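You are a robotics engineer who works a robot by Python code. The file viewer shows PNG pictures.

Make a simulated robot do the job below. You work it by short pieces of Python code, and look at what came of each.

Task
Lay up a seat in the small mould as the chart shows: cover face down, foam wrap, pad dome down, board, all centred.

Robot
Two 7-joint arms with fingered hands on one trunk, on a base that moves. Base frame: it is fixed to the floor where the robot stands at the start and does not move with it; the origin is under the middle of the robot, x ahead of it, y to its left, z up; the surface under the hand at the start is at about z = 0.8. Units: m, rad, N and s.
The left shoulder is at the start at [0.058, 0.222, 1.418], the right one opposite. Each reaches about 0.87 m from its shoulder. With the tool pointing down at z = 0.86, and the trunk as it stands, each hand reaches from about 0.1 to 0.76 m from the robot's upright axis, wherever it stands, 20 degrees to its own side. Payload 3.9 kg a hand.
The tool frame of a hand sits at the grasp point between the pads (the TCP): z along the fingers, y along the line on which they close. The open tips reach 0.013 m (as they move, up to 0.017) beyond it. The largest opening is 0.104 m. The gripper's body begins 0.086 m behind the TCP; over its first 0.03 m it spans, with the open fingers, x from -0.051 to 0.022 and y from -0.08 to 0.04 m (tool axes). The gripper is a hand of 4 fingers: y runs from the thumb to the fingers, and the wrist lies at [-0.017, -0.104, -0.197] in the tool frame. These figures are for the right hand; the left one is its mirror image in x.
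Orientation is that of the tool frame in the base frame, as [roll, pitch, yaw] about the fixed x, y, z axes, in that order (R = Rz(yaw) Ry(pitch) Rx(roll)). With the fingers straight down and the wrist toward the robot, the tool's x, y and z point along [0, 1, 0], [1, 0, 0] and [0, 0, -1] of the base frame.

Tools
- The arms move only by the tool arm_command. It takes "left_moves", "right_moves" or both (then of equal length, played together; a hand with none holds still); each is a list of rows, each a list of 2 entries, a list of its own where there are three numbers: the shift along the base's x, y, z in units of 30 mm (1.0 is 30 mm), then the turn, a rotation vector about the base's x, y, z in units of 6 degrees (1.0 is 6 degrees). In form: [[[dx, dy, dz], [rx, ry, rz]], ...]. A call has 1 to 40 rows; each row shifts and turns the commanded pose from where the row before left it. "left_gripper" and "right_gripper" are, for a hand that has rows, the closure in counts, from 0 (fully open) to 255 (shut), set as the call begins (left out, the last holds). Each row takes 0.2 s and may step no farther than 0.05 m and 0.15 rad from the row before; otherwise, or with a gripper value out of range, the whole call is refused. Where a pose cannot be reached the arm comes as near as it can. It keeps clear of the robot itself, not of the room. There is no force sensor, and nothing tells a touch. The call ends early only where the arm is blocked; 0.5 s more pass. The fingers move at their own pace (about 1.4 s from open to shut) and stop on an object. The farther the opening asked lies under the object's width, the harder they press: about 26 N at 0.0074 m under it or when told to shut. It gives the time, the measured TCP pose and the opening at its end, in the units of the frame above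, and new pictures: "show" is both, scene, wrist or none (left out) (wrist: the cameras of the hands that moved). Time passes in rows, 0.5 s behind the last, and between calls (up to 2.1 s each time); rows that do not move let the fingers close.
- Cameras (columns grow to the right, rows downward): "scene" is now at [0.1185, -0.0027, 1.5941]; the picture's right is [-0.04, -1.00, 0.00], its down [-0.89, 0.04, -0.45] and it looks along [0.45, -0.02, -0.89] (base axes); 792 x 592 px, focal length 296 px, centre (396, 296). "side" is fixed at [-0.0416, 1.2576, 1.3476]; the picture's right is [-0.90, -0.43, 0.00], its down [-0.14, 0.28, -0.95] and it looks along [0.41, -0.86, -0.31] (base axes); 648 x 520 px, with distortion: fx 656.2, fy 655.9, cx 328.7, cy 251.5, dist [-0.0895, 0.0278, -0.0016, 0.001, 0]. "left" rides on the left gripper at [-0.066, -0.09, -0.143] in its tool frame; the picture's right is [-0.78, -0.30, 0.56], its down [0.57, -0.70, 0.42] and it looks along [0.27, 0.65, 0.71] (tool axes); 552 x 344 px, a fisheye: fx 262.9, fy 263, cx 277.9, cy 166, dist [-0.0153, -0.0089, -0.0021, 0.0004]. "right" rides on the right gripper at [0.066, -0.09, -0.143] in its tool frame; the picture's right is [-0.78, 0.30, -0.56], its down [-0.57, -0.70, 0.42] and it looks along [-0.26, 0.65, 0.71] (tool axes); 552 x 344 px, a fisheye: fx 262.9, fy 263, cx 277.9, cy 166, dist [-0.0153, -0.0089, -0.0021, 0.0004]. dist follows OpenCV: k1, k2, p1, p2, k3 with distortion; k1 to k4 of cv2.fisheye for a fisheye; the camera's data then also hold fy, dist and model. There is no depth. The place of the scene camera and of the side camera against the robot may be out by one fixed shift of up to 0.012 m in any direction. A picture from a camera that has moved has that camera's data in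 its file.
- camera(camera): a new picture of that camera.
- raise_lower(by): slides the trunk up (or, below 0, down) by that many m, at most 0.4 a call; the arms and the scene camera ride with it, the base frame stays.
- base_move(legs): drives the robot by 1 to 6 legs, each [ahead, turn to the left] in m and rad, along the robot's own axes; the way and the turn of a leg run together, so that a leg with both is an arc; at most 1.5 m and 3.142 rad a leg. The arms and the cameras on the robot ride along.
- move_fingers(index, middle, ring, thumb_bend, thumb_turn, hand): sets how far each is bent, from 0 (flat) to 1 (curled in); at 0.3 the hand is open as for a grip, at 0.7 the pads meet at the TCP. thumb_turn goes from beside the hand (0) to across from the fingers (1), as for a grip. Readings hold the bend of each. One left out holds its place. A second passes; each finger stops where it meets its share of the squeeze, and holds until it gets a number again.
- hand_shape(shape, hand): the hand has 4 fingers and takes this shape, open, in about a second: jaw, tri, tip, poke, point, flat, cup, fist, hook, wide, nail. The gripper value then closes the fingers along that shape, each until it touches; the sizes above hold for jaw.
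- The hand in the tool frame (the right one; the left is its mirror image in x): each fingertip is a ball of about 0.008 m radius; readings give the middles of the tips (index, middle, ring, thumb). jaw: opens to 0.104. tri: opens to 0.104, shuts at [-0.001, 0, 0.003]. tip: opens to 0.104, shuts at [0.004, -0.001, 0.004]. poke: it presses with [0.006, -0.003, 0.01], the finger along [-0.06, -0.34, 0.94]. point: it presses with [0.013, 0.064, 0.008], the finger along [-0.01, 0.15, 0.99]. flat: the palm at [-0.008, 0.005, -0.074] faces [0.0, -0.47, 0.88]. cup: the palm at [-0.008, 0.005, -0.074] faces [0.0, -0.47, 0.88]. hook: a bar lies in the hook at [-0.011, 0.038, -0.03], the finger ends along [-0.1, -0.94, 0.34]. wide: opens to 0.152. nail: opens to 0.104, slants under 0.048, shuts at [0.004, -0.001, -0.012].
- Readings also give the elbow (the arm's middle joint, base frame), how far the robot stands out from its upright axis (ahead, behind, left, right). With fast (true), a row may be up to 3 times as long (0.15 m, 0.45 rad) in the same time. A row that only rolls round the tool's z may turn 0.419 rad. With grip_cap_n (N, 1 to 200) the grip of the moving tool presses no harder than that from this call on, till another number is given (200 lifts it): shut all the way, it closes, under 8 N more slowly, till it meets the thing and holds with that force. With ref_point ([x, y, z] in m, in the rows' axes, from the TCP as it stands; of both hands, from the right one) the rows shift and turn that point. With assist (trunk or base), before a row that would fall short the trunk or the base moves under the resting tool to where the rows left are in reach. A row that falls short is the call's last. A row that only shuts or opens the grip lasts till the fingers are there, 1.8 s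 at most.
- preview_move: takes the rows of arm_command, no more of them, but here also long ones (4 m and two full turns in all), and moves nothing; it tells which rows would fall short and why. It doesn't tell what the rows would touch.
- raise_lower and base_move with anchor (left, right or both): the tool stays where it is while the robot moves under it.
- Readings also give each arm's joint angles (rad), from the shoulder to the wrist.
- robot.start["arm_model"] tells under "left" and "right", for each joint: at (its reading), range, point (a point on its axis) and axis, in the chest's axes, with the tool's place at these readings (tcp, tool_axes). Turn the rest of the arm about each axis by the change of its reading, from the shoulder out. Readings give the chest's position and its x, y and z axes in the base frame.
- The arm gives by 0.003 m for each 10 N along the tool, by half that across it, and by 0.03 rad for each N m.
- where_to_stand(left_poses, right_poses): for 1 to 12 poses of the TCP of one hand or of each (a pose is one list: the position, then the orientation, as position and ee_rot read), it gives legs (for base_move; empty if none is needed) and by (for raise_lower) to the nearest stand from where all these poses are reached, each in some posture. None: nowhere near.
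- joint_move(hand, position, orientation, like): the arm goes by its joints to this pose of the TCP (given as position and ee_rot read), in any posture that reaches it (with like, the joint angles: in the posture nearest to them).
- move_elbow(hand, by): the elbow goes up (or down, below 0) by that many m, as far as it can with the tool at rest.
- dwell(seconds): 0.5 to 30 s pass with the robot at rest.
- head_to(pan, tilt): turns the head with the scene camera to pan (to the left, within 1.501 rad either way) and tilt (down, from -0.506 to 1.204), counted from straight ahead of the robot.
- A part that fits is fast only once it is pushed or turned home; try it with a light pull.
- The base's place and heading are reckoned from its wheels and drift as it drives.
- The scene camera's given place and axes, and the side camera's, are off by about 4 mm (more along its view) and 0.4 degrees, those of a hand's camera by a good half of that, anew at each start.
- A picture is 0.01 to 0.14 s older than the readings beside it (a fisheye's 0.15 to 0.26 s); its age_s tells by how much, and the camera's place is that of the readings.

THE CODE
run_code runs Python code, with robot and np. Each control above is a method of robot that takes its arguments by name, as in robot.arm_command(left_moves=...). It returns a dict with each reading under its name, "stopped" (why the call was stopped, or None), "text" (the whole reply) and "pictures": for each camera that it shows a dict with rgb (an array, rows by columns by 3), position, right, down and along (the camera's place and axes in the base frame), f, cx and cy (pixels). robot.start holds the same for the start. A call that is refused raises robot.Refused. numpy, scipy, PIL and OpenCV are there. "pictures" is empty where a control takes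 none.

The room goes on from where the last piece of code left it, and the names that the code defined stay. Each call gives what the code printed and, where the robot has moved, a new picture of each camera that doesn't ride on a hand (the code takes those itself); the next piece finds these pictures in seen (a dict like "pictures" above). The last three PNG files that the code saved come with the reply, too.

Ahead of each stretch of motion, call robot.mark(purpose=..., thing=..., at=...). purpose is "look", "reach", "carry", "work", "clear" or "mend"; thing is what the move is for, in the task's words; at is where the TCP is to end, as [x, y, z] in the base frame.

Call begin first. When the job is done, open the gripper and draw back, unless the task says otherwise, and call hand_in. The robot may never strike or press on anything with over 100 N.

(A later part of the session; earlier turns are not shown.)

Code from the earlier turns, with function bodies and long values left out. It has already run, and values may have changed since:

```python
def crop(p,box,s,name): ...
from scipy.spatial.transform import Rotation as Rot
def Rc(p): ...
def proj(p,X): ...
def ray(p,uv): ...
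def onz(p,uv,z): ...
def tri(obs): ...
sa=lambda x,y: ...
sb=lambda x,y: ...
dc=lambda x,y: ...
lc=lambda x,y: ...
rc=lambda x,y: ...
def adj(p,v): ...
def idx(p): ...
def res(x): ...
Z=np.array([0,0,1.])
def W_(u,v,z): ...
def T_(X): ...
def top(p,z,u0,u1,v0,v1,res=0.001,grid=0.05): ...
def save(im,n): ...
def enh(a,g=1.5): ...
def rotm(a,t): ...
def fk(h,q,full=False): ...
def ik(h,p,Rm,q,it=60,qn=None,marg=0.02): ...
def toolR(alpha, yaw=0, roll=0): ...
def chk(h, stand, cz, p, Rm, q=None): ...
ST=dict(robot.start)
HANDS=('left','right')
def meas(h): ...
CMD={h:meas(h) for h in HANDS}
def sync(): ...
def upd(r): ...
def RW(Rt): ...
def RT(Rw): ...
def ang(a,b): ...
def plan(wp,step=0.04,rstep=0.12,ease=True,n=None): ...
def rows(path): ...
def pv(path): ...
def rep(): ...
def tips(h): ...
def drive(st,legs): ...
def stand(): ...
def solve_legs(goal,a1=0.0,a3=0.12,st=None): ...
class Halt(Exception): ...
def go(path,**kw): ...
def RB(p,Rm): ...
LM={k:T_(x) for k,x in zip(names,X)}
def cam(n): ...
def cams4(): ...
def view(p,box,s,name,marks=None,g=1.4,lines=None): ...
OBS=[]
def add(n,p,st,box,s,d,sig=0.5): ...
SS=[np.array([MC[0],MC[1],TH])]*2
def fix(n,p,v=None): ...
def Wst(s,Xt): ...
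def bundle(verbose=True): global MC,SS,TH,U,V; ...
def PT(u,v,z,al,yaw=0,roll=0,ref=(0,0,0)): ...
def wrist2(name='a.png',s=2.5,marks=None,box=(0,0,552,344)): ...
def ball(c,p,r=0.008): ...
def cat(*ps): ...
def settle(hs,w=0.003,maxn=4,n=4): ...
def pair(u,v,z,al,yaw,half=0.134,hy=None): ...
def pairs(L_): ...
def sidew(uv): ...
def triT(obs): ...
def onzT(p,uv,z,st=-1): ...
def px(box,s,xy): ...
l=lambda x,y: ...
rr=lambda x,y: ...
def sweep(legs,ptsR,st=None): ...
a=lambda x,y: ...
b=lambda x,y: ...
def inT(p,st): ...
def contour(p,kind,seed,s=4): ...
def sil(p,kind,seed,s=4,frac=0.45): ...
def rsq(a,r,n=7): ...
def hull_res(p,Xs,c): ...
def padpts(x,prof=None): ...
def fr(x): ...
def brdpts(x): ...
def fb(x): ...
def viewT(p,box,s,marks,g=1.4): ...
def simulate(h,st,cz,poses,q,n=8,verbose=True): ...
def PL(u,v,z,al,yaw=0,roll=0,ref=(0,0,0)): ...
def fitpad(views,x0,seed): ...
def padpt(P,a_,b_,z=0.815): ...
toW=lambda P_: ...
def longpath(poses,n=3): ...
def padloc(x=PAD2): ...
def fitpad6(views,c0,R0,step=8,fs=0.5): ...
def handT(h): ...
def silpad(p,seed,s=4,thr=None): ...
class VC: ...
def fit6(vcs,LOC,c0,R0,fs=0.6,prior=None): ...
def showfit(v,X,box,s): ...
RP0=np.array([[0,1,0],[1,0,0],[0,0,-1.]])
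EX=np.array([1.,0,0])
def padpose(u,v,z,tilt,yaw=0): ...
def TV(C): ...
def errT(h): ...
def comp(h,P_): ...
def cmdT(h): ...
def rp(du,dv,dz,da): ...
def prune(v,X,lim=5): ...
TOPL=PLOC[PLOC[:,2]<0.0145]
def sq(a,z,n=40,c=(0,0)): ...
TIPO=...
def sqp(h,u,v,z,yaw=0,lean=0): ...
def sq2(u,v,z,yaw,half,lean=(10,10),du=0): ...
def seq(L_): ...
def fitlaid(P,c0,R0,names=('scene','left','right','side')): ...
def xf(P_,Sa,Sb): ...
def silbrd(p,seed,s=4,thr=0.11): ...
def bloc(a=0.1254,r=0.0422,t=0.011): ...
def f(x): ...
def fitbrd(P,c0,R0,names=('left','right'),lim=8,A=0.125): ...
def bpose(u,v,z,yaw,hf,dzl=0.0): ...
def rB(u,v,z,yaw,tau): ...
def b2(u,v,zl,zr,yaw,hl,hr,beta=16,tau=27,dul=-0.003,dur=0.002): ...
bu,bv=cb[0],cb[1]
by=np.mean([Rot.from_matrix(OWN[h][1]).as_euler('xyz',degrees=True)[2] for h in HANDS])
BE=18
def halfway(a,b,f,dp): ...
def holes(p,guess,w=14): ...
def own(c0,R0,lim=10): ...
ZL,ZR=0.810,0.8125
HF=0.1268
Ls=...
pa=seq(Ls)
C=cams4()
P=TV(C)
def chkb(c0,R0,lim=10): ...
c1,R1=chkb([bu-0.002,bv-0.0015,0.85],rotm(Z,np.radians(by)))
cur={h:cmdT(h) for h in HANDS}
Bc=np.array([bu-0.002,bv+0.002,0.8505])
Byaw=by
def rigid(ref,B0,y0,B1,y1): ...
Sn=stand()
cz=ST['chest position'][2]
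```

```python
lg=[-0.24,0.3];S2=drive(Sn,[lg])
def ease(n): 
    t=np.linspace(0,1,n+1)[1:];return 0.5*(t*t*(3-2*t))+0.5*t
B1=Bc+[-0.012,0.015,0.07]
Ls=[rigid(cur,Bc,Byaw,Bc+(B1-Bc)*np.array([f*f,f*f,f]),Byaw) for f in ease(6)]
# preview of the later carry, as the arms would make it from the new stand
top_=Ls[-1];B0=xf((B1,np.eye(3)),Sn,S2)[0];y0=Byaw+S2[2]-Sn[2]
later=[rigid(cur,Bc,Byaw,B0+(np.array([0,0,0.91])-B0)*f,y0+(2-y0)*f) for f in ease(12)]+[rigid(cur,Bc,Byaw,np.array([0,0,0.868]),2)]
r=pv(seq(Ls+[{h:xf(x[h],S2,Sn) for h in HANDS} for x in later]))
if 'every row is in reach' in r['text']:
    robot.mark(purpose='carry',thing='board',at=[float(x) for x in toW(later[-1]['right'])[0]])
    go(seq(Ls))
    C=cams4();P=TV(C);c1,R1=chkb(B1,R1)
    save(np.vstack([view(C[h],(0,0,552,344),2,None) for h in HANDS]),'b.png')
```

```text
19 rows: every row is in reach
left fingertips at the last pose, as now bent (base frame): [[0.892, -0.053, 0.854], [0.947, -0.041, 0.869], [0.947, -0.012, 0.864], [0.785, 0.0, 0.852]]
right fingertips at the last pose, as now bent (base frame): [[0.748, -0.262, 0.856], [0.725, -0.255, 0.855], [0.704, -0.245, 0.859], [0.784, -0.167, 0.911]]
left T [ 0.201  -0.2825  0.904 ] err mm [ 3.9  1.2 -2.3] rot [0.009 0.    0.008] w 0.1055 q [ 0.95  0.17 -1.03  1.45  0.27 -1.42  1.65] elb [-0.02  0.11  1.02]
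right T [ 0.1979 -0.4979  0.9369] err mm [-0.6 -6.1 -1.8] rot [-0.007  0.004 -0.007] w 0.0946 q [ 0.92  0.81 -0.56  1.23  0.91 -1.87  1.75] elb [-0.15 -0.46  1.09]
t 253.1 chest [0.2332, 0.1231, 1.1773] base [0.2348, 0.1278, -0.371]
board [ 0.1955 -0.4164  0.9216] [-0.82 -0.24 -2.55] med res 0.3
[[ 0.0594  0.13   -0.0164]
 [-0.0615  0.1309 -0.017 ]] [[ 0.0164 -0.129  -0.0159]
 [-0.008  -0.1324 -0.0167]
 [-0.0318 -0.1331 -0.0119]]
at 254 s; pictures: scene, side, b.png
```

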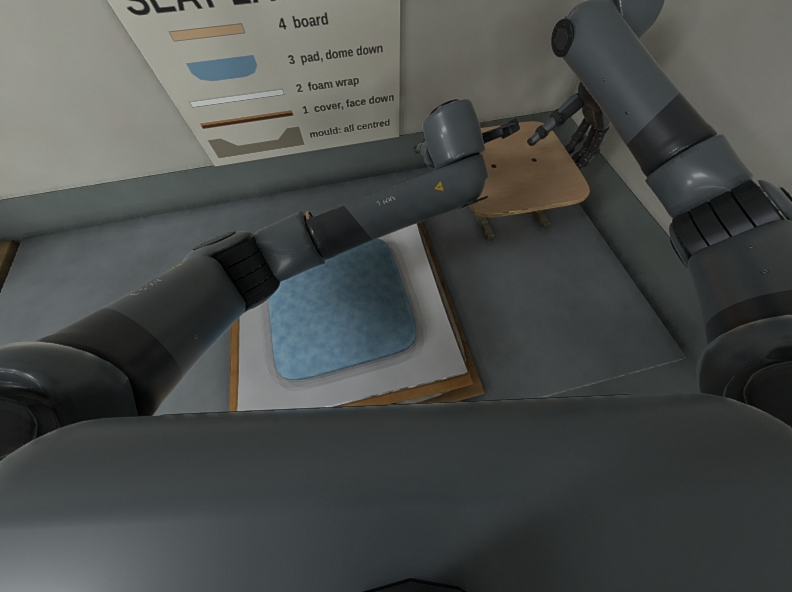

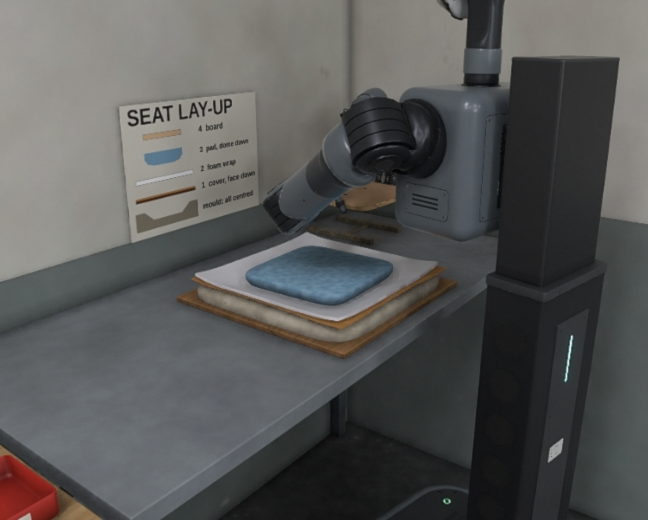

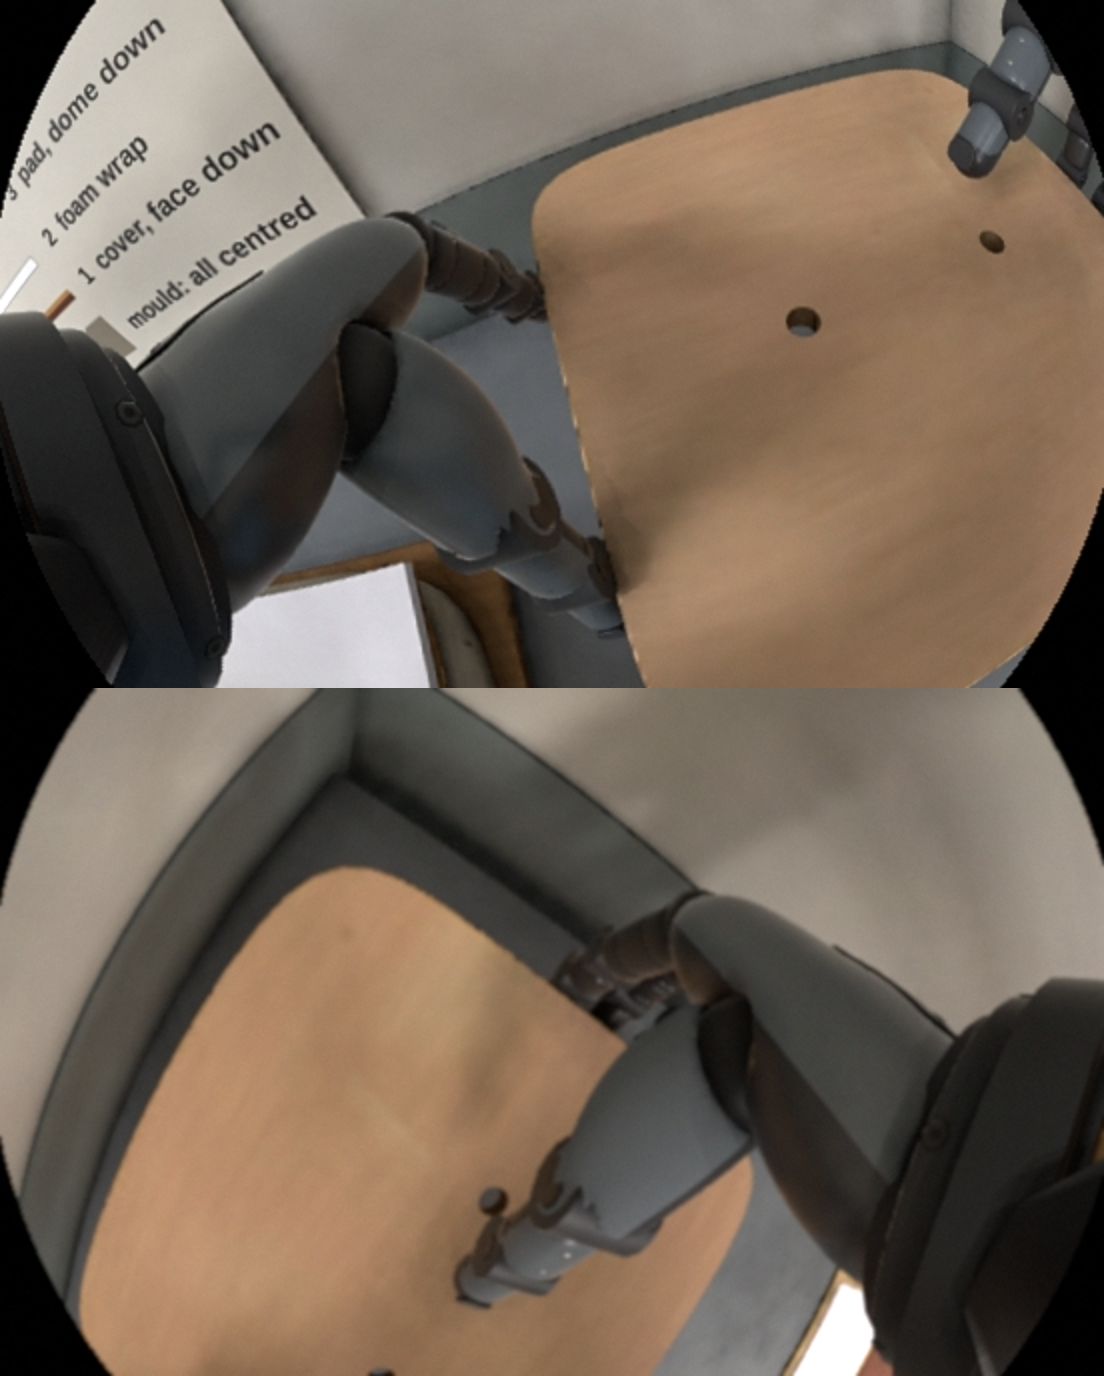

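```python
pre={h:(meas(h),CMD[h]) for h in HANDS};h0=ST['robot x, y, heading'][2]
r=upd(robot.base_move(legs=[lg]));print(r.get('stopped'))
for h in HANDS:
    (pm,Rm),(pc_,Rc0)=pre[h];pn,Rn=meas(h);M=Rn@Rm.T
    CMD[h]=(pn+M@(pc_-pm),M@Rc0)
rep();print(stand(),ST['stands out'])
print('tip gap',np.linalg.norm(tips('left')[[0,3]].mean(0)-tips('right')[:2].mean(0)))
C=cams4();P=TV(C)
save(view(C['scene'],(250,40,700,340),2.8,None),'a.png')
save(np.vstack([view(C[h],(0,0,552,344),2,None) for h in HANDS]),'b.png')
```

```text
None
left T [ 0.0103 -0.091   0.904 ] err mm [ 3.4  2.2 -2.3] rot [0.008 0.003 0.008] w 0.1056 q [ 0.95  0.17 -1.03  1.46  0.27 -1.42  1.65] elb [-0.31  0.22  1.02]
right T [ 0.0711 -0.2978  0.9372] err mm [ 1.2 -6.  -1.8] rot [-0.008  0.002 -0.007] w 0.0946 q [ 0.92  0.81 -0.56  1.23  0.91 -1.87  1.75] elb [-0.27 -0.37  1.09]
t 257.9 chest [-0.0015, 0.1743, 1.1784] base [-0.0003, 0.1785, -0.074]
[-0.6166 -0.0096  5.4162] [0.748, 0.238, 0.292, 0.459]
tip gap 0.2613426997894294
at 259 s; pictures: scene, side, a.png, b.png
```

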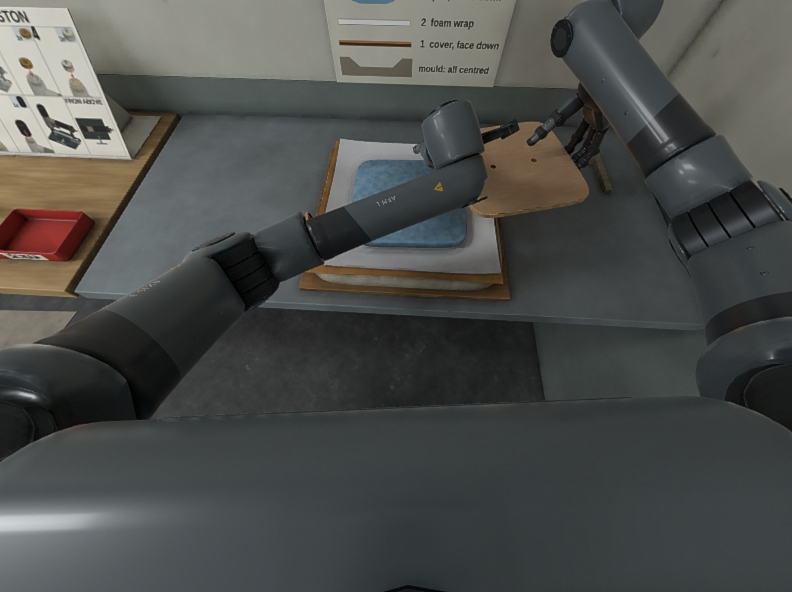

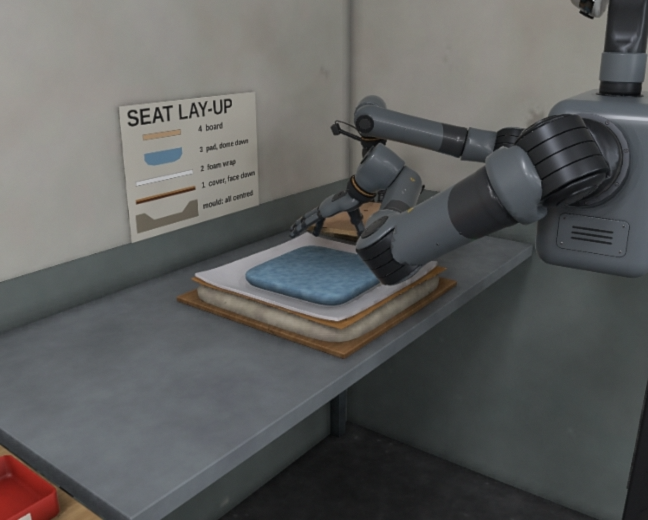

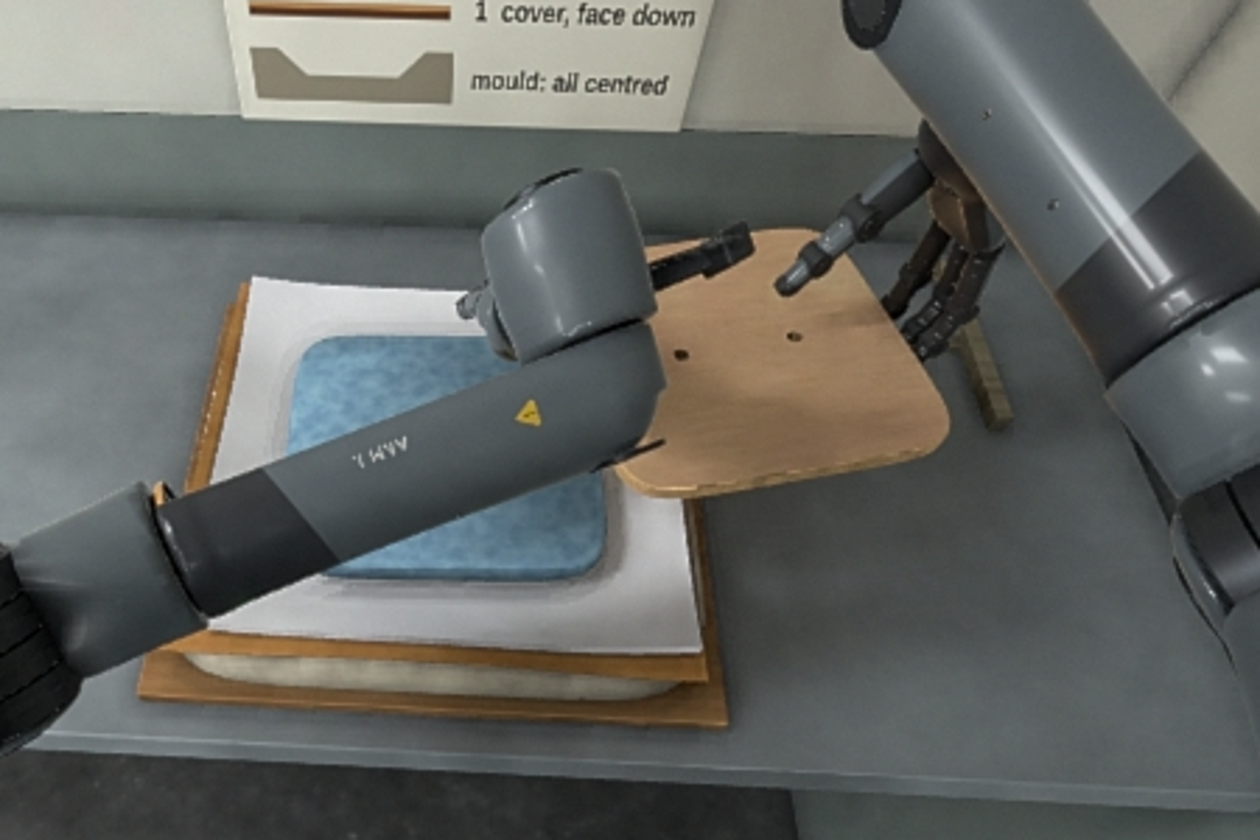

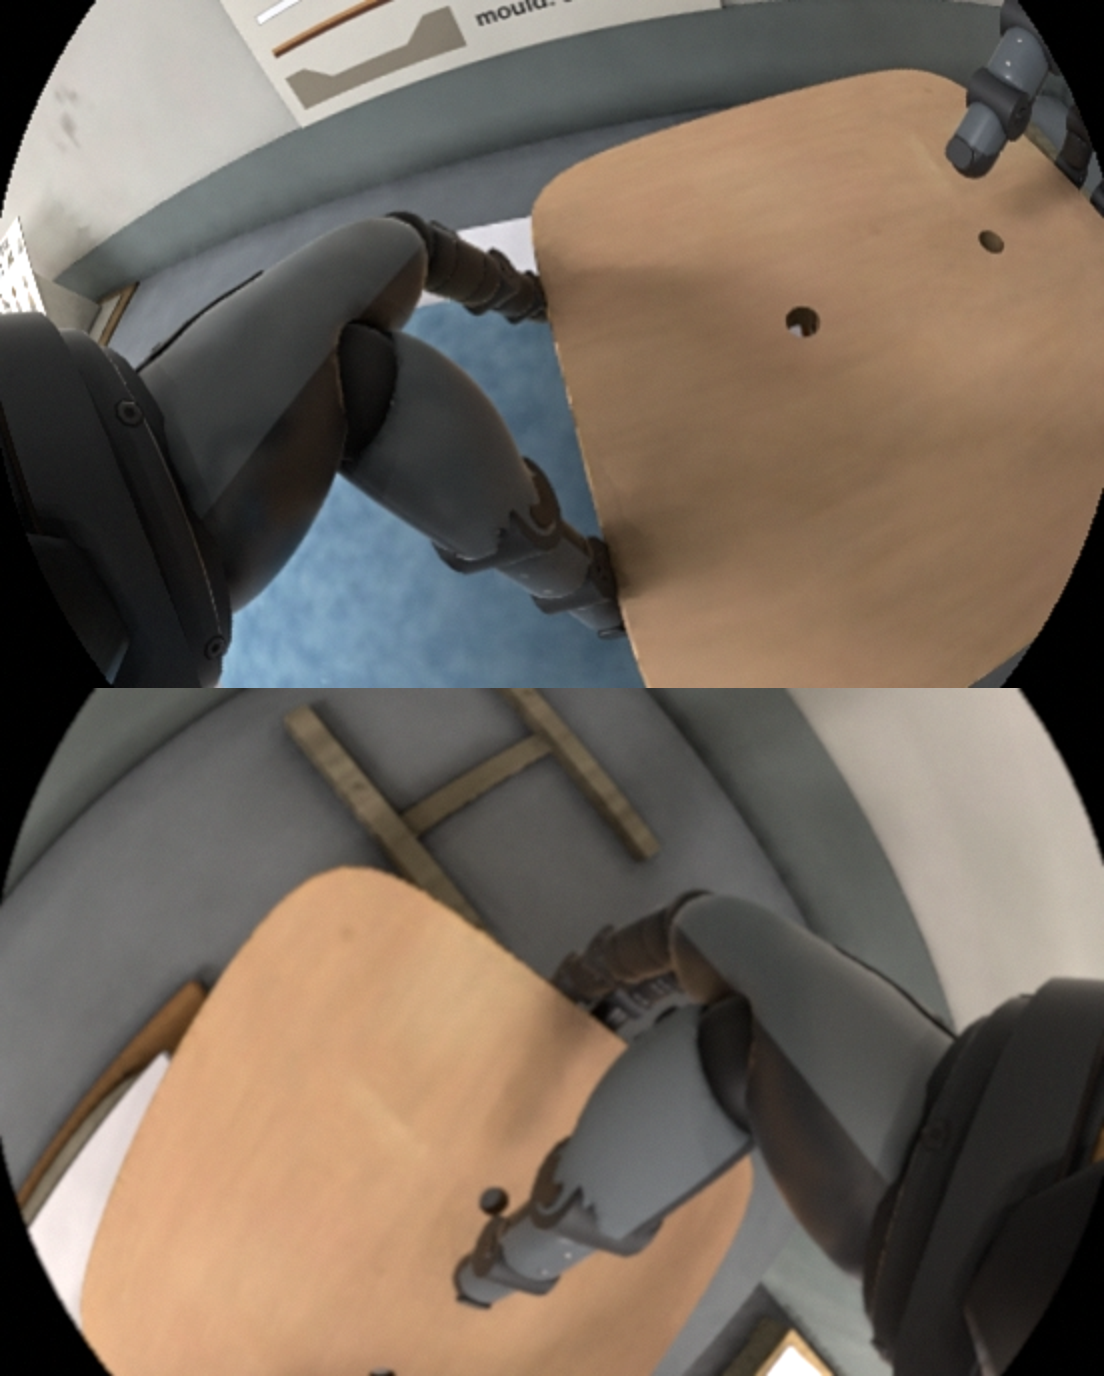

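```python
bx=[(280,265,330,305),(485,275,535,315),(55,275,105,315)]
a=np.hstack([view(C['scene'],b_,8,None,g=1.7) for b_ in bx])
b_r=(75,130,125,170)
a2=view(C['right'],b_r,8,None,g=1.7)
save(np.vstack([a,np.hstack([a2,np.zeros((320,800,3),np.uint8)])]),'a.png')
for b_,kk in zip(bx,['base NL','base NR','table NL']): print(kk,((proj(P['scene'],LM[kk])[0]+0.5-b_[:2])*8).round(0))
print(((proj(P['right'],LM['base FR'])[0]+0.5-b_r[:2])*8).round(0))
print([(o[0],o[2],o[3]) for o in OBS][-30:])
```

```text
base NL [144. 187.]
base NR [195. 185.]
table NL [143. 141.]
[139. 126.]
[('left', 3, 'base FR'), ('scene', 4, 'base NL'), ('scene', 4, 'base NR'), ('scene', 4, 'base FL'), ('scene', 4, 'hole1'), ('scene', 4, 'hole2'), ('scene', 4, 'w2 FL'), ('scene', 4, 'w2 NL'), ('left', 4, 'w2 FL'), ('left', 4, 'base FL'), ('right', 4, 'w2 FL'), ('right', 4, 'base FL'), ('right', 4, 'base NL'), ('scene', 5, 'base NL'), ('scene', 5, 'base NR'), ('scene', 5, 'table NL'), ('scene', 5, 'table NR'), ('scene', 2, 'table NR'), ('scene', 3, 'table NR'), ('scene', 3, 'table NL'), ('side', 0, 'table NR'), ('scene', 6, 'base NR'), ('scene', 6, 'table NR'), ('scene', 6, 'hole1'), ('scene', 6, 'hole2'), ('left', 6, 'hole1'), ('left', 6, 'hole2'), ('left', 6, 'base FR'), ('right', 6, 'hole1'), ('right', 6, 'hole2')]
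at 259 s; pictures: a.png
```

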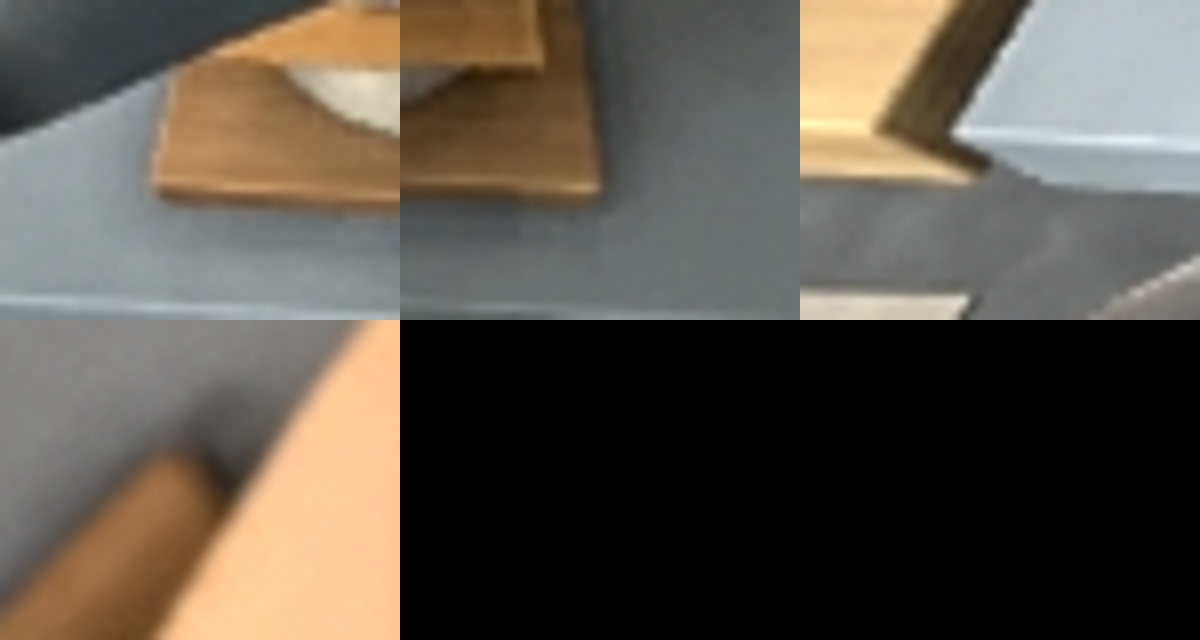

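```python
SS.append(SS[-1].copy());k=len(SS)-1
add('scene',C['scene'],k,bx[0],8,{'base NL':(151,186)});add('scene',C['scene'],k,bx[1],8,{'base NR':(202,188)});add('scene',C['scene'],k,bx[2],8,{'table NL':(148,135)})
add('right',C['right'],k,b_r,8,{'base FR':(174,120)},sig=1.0)
bundle(False);print(SS[-2],SS[-1],stand())
P=TV(C)
for n,kk,uv in [(o[0],o[3],o[4]) for o in OBS if o[2]==k]: print(n,kk,(proj(P[n],LM[kk])[0]-uv).round(2))
tl,tr=tips('left')[[0,3]],tips('right')[:2]
yb=np.degrees(np.arctan2(tl[0,1]-tl[1,1],tl[0,0]-tl[1,0]))
c1,R1=chkb((tl.mean(0)+tr.mean(0))/2+[0,0,0.0165],rotm(Z,np.radians(yb)))
cS,RS,_=fitbrd(P,c1,R1,('left','right','scene'))
# pad: scene (two parts) + side
def padviews(P,c0,R0,seeds):
    X=TOPL@R0.T+c0;o=[]
    for n,sd,thr,st in seeds:
        v=VC(P[n],silpad(P[n],c0+sd,thr=thr)[::st]);prune(v,X,{'scene':2.5,'side':3}.get(n,8));o.append(v)
    return o
vs=padviews(P,np.array([0.001,0.001,0.859]),rotm(Z,np.radians(2.5))@RP0,[('scene',[-0.09,-0.05,0],0.11,4),('scene',[0.08,0.08,0],0.11,4),('side',[0.02,0.06,0],0.11,4)])
c,Rp=fit6(vs,TOPL,np.array([0.001,0.001,0.859]),rotm(Z,np.radians(2.5))@RP0)
print('pad',c.round(4),Rot.from_matrix(Rp@RP0.T).as_euler('xyz',degrees=True).round(2))
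save(showfit(vs[0],TOPL@Rp.T+c,(290,120,520,300),5),'a.png')
```

```text
[ 0.609   0.0847 -0.1692] [ 0.6076  0.0823 -0.1728] [-0.6154 -0.0097  5.6607]
scene base NL [-0.07  0.05]
scene base NR [0.   0.29]
scene table NL [0.28 0.01]
right base FR [-0.7  -0.03]
board [ 0.0504 -0.2188  0.9199] [-0.84 -0.25 14.71] med res 0.37
[[ 0.0558  0.1315 -0.0146]
 [-0.0652  0.1331 -0.0151]] [[ 0.0133 -0.1273 -0.0139]
 [-0.011  -0.1307 -0.0147]
 [-0.0348 -0.1314 -0.0098]]
board [ 0.0461 -0.2208  0.9243] [-0.35  0.38 14.55] med res 0.74
  inl 0.98 rms 0.37 max out 0.1
  inl 0.98 rms 0.34 max out 0.3
  inl 0.95 rms 0.43 max out 0.7
pad [0.0038 0.0011 0.8549] [0.   0.11 2.02]
at 259 s; pictures: a.png
```

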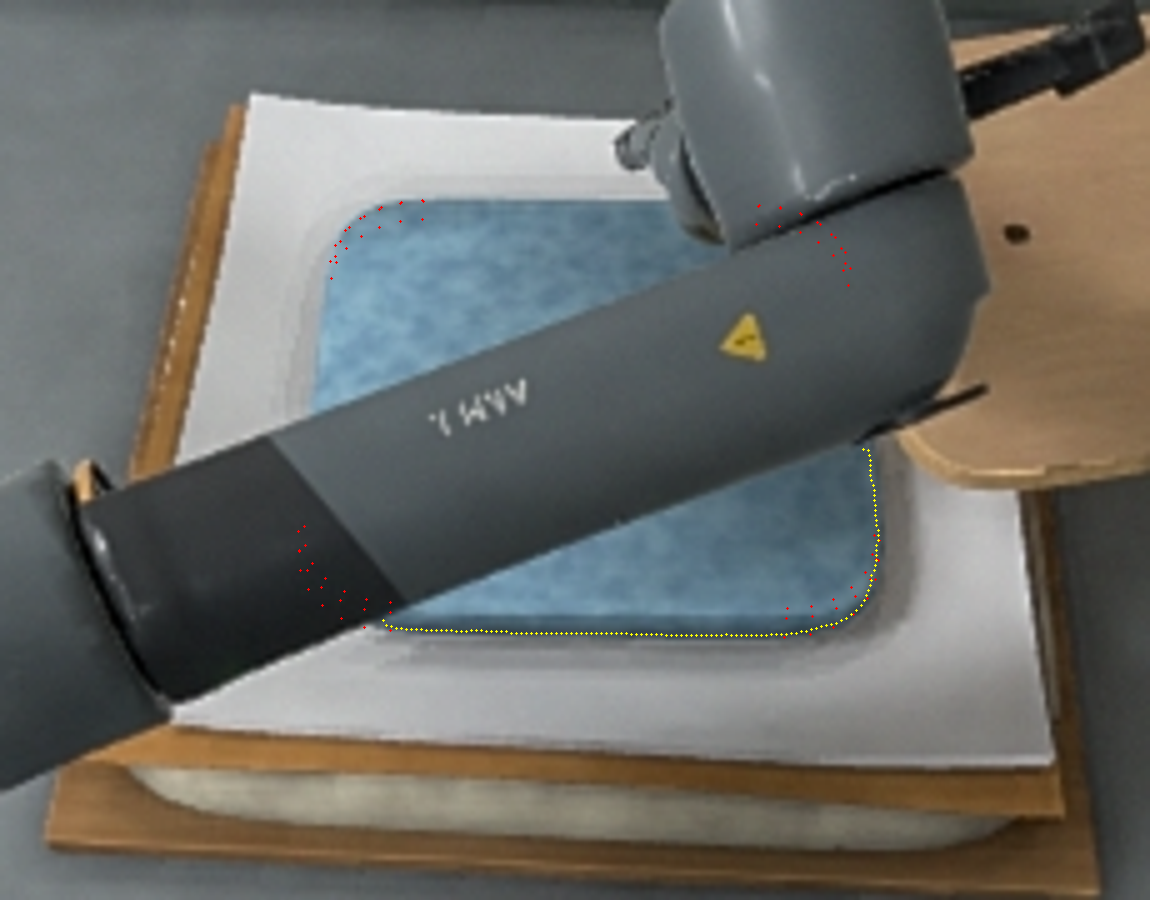

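```python
cur={h:cmdT(h) for h in HANDS};Bc=np.array([0.048,-0.220,0.922]);Byaw=14.6
Bt=np.array([0.001,0.0005,0.897])
Ls=[]
for f in ease(15):
    Bp=Bc+(Bt-Bc)*np.array([f,f,f**4]);Ls.append(rigid(cur,Bc,Byaw,Bp,Byaw+(2.0-Byaw)*f))
r=pv(seq(Ls+[rigid(cur,Bc,Byaw,np.array([0.001,0.0005,0.865]),2)]))
if 'every row is in reach' in r['text']:
    robot.mark(purpose='carry',thing='board',at=[float(x) for x in toW(Ls[-1]['right'])[0]])
    go(seq(Ls))
    C=cams4();P=TV(C)
    save(view(C['scene'],(270,80,570,310),4,None),'a.png')
    save(np.vstack([view(C[h],(0,0,552,344),2,None) for h in HANDS]),'b.png')
    save(view(C['side'],(170,190,450,370),4.4,None),'c.png')
    c1,R1=chkb(Bt,rotm(Z,np.radians(2)))
    cS,RS,_=fitbrd(P,c1,R1,('left','right','scene'))
    print(tips('left').round(4),tips('right').round(4))
```

```text
16 rows: every row is in reach
left fingertips at the last pose, as now bent (base frame): [[0.684, 0.201, 0.85], [0.732, 0.229, 0.865], [0.723, 0.257, 0.86], [0.565, 0.219, 0.848]]
right fingertips at the last pose, as now bent (base frame): [[0.608, -0.043, 0.853], [0.585, -0.043, 0.851], [0.561, -0.04, 0.856], [0.614, 0.06, 0.908]]
left T [-0.0052  0.1389  0.8807] err mm [ 4.1  3.6 -0.6] rot [-0.     0.001  0.011] w 0.1056 q [ 0.6   0.75 -0.79  1.86  0.54 -1.12  1.18] elb [-0.4   0.4   1.01]
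right T [ 0.0108 -0.0778  0.9122] err mm [ 1.1 -5.6 -1.8] rot [-0.013 -0.003 -0.009] w 0.0946 q [ 1.09  0.72 -0.99  1.54  1.23 -1.84  2.58] elb [-0.24 -0.32  1.11]
t 264.1 chest [0.0015, 0.1756, 1.1801] base [-0.0002, 0.1785, -0.072]
board [0.0022 0.0013 0.896 ] [-0.72 -0.31  2.4 ] med res 0.24
[[ 0.0582  0.1334 -0.0143]
 [-0.0612  0.1336 -0.0143]] [[ 0.0152 -0.1266 -0.0138]
 [-0.009  -0.1305 -0.0152]
 [-0.0328 -0.131  -0.0105]]
board [0.0022 0.0013 0.896 ] [-0.72 -0.27  2.39] med res 0.26
[[ 0.0548  0.1367  0.8803]
 [ 0.0972  0.172   0.8959]
 [ 0.0834  0.198   0.8908]
 [-0.0645  0.132   0.8797]] [[ 0.0227 -0.1247  0.8839]
 [-0.0013 -0.1297  0.8823]
 [-0.0251 -0.1311  0.887 ]
 [ 0.0112 -0.023   0.9379]]
at 265 s; pictures: scene, side, a.png, b.png, c.png
```

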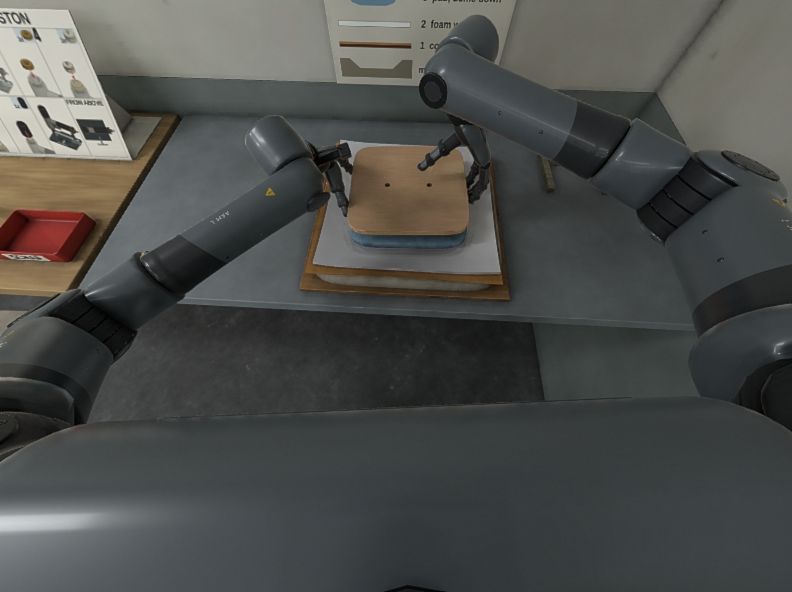

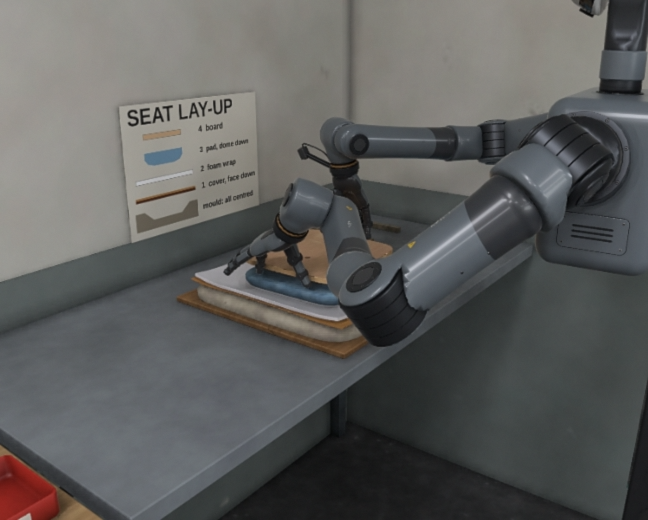

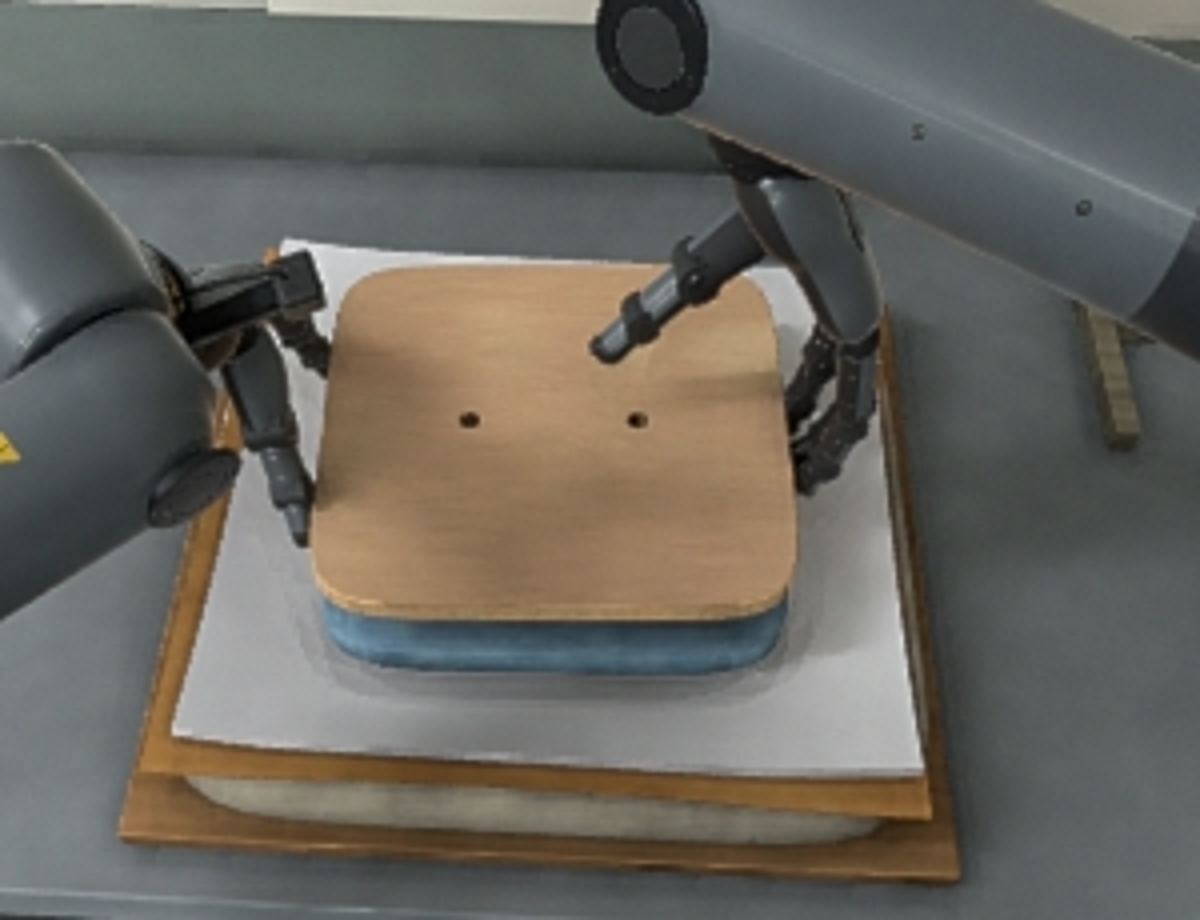

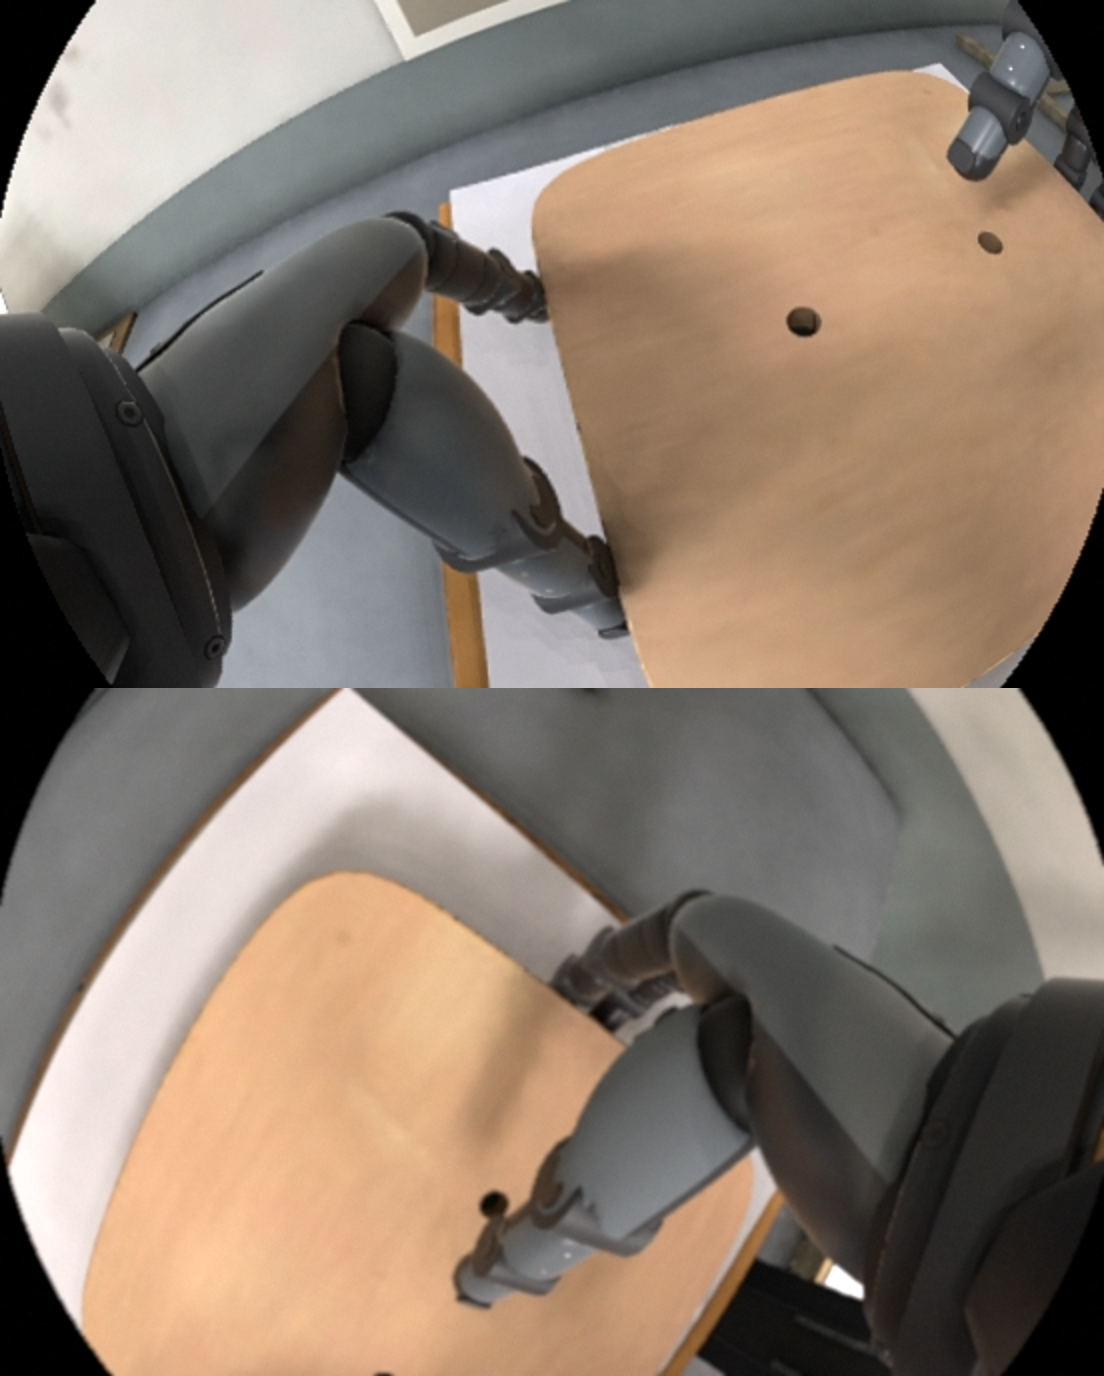

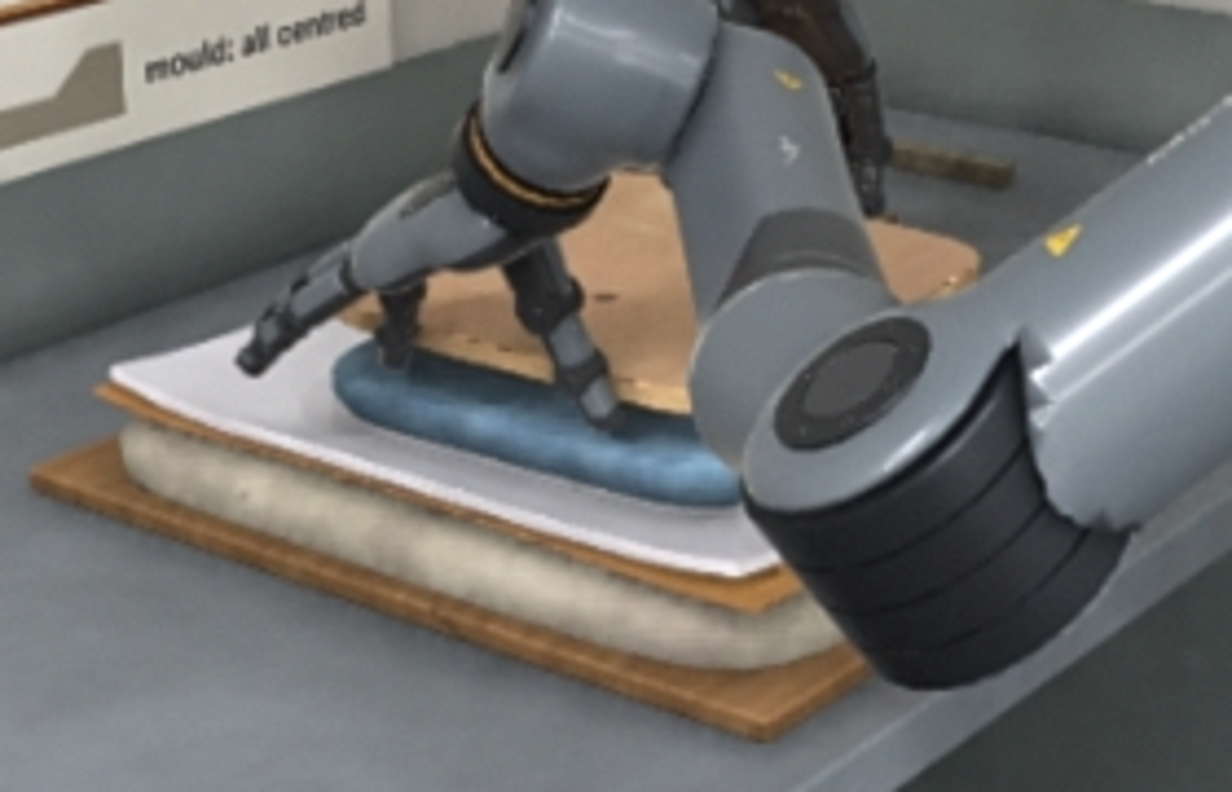

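```python
cur={h:cmdT(h) for h in HANDS};Bc=np.array([0.0022,0.0013,0.896]);Byaw=2.4
ML=(TIPO['left'][0]+TIPO['left'][1])/2
def setpose(dz,sp,roll=0,lev=0,f=1,up=0):
    o=rigid(cur,Bc,Byaw,Bc+np.array([-0.0007*f,-0.0005*f,dz]),Byaw-0.4*f);d=rotm(Z,np.radians(2))@np.array([0,1.,0])
    pl,Rl=o['left'];m=pl+Rl@ML;Rl2=rotm(rotm(Z,np.radians(2))@EX,np.radians(roll))@Rl
    return {'left':(m-Rl2@ML+d*sp+[0,0,lev+up],Rl2),'right':(o['right'][0]-d*sp+[0,0,-lev+up],o['right'][1])}
Ls=[setpose(*x) for x in [(-0.004,0,0,0.0004,0.3),(-0.010,0,1,0.0008,0.7),(-0.016,0,2.5,0.0012,1),(-0.021,0.0005,4,0.0012,1),(-0.025,0.001,5.5,0.0012,1),(-0.028,0.0015,6,0.0012,1),(-0.0295,0.002,6,0.0012,1)]]
robot.mark(purpose='carry',thing='board',at=[float(x) for x in toW(Ls[-1]['right'])[0]])
go(seq(Ls))
C=cams4();P=TV(C)
save(view(C['scene'],(270,80,570,310),4,None),'a.png')
save(np.vstack([view(C[h],(0,0,552,344),2,None) for h in HANDS]),'b.png')
save(view(C['side'],(170,190,450,370),4.4,None),'c.png')
c1,R1=chkb([0.0015,0.001,0.867],rotm(Z,np.radians(2)))
print(tips('left').round(4),tips('right').round(4))
```

```text
left T [-0.005   0.1386  0.855 ] err mm [4.2 1.7 1.4] rot [0.002 0.003 0.005] w 0.106 q [ 0.64  0.74 -0.87  1.81  0.47 -1.15  1.18] elb [-0.39  0.39  1.01]
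right T [ 0.0084 -0.0802  0.8839] err mm [-0.1 -5.5  0.6] rot [-0.01  -0.004 -0.008] w 0.0943 q [ 1.07  0.72 -1.03  1.53  1.22 -1.78  2.59] elb [-0.24 -0.33  1.1 ]
t 266.5 chest [0.0001, 0.1761, 1.1766] base [-0.0002, 0.1785, -0.072]
board [0.0016 0.0015 0.868 ] [-0.13  0.46  1.92] med res 0.24
[[ 0.0581  0.1323 -0.0133]
 [-0.0628  0.1335 -0.0143]] [[ 0.0148 -0.1282 -0.0118]
 [-0.0098 -0.1332 -0.0145]
 [-0.0337 -0.1337 -0.0101]]
[[ 0.0551  0.1357  0.8539]
 [ 0.098   0.1684  0.8729]
 [ 0.0846  0.1951  0.8707]
 [-0.0658  0.1328  0.8539]] [[ 0.0206 -0.1261  0.8563]
 [-0.0039 -0.1319  0.8538]
 [-0.0277 -0.1332  0.8585]
 [ 0.0092 -0.0255  0.9098]]
at 267 s; pictures: scene, side, a.png, b.png, c.png
```

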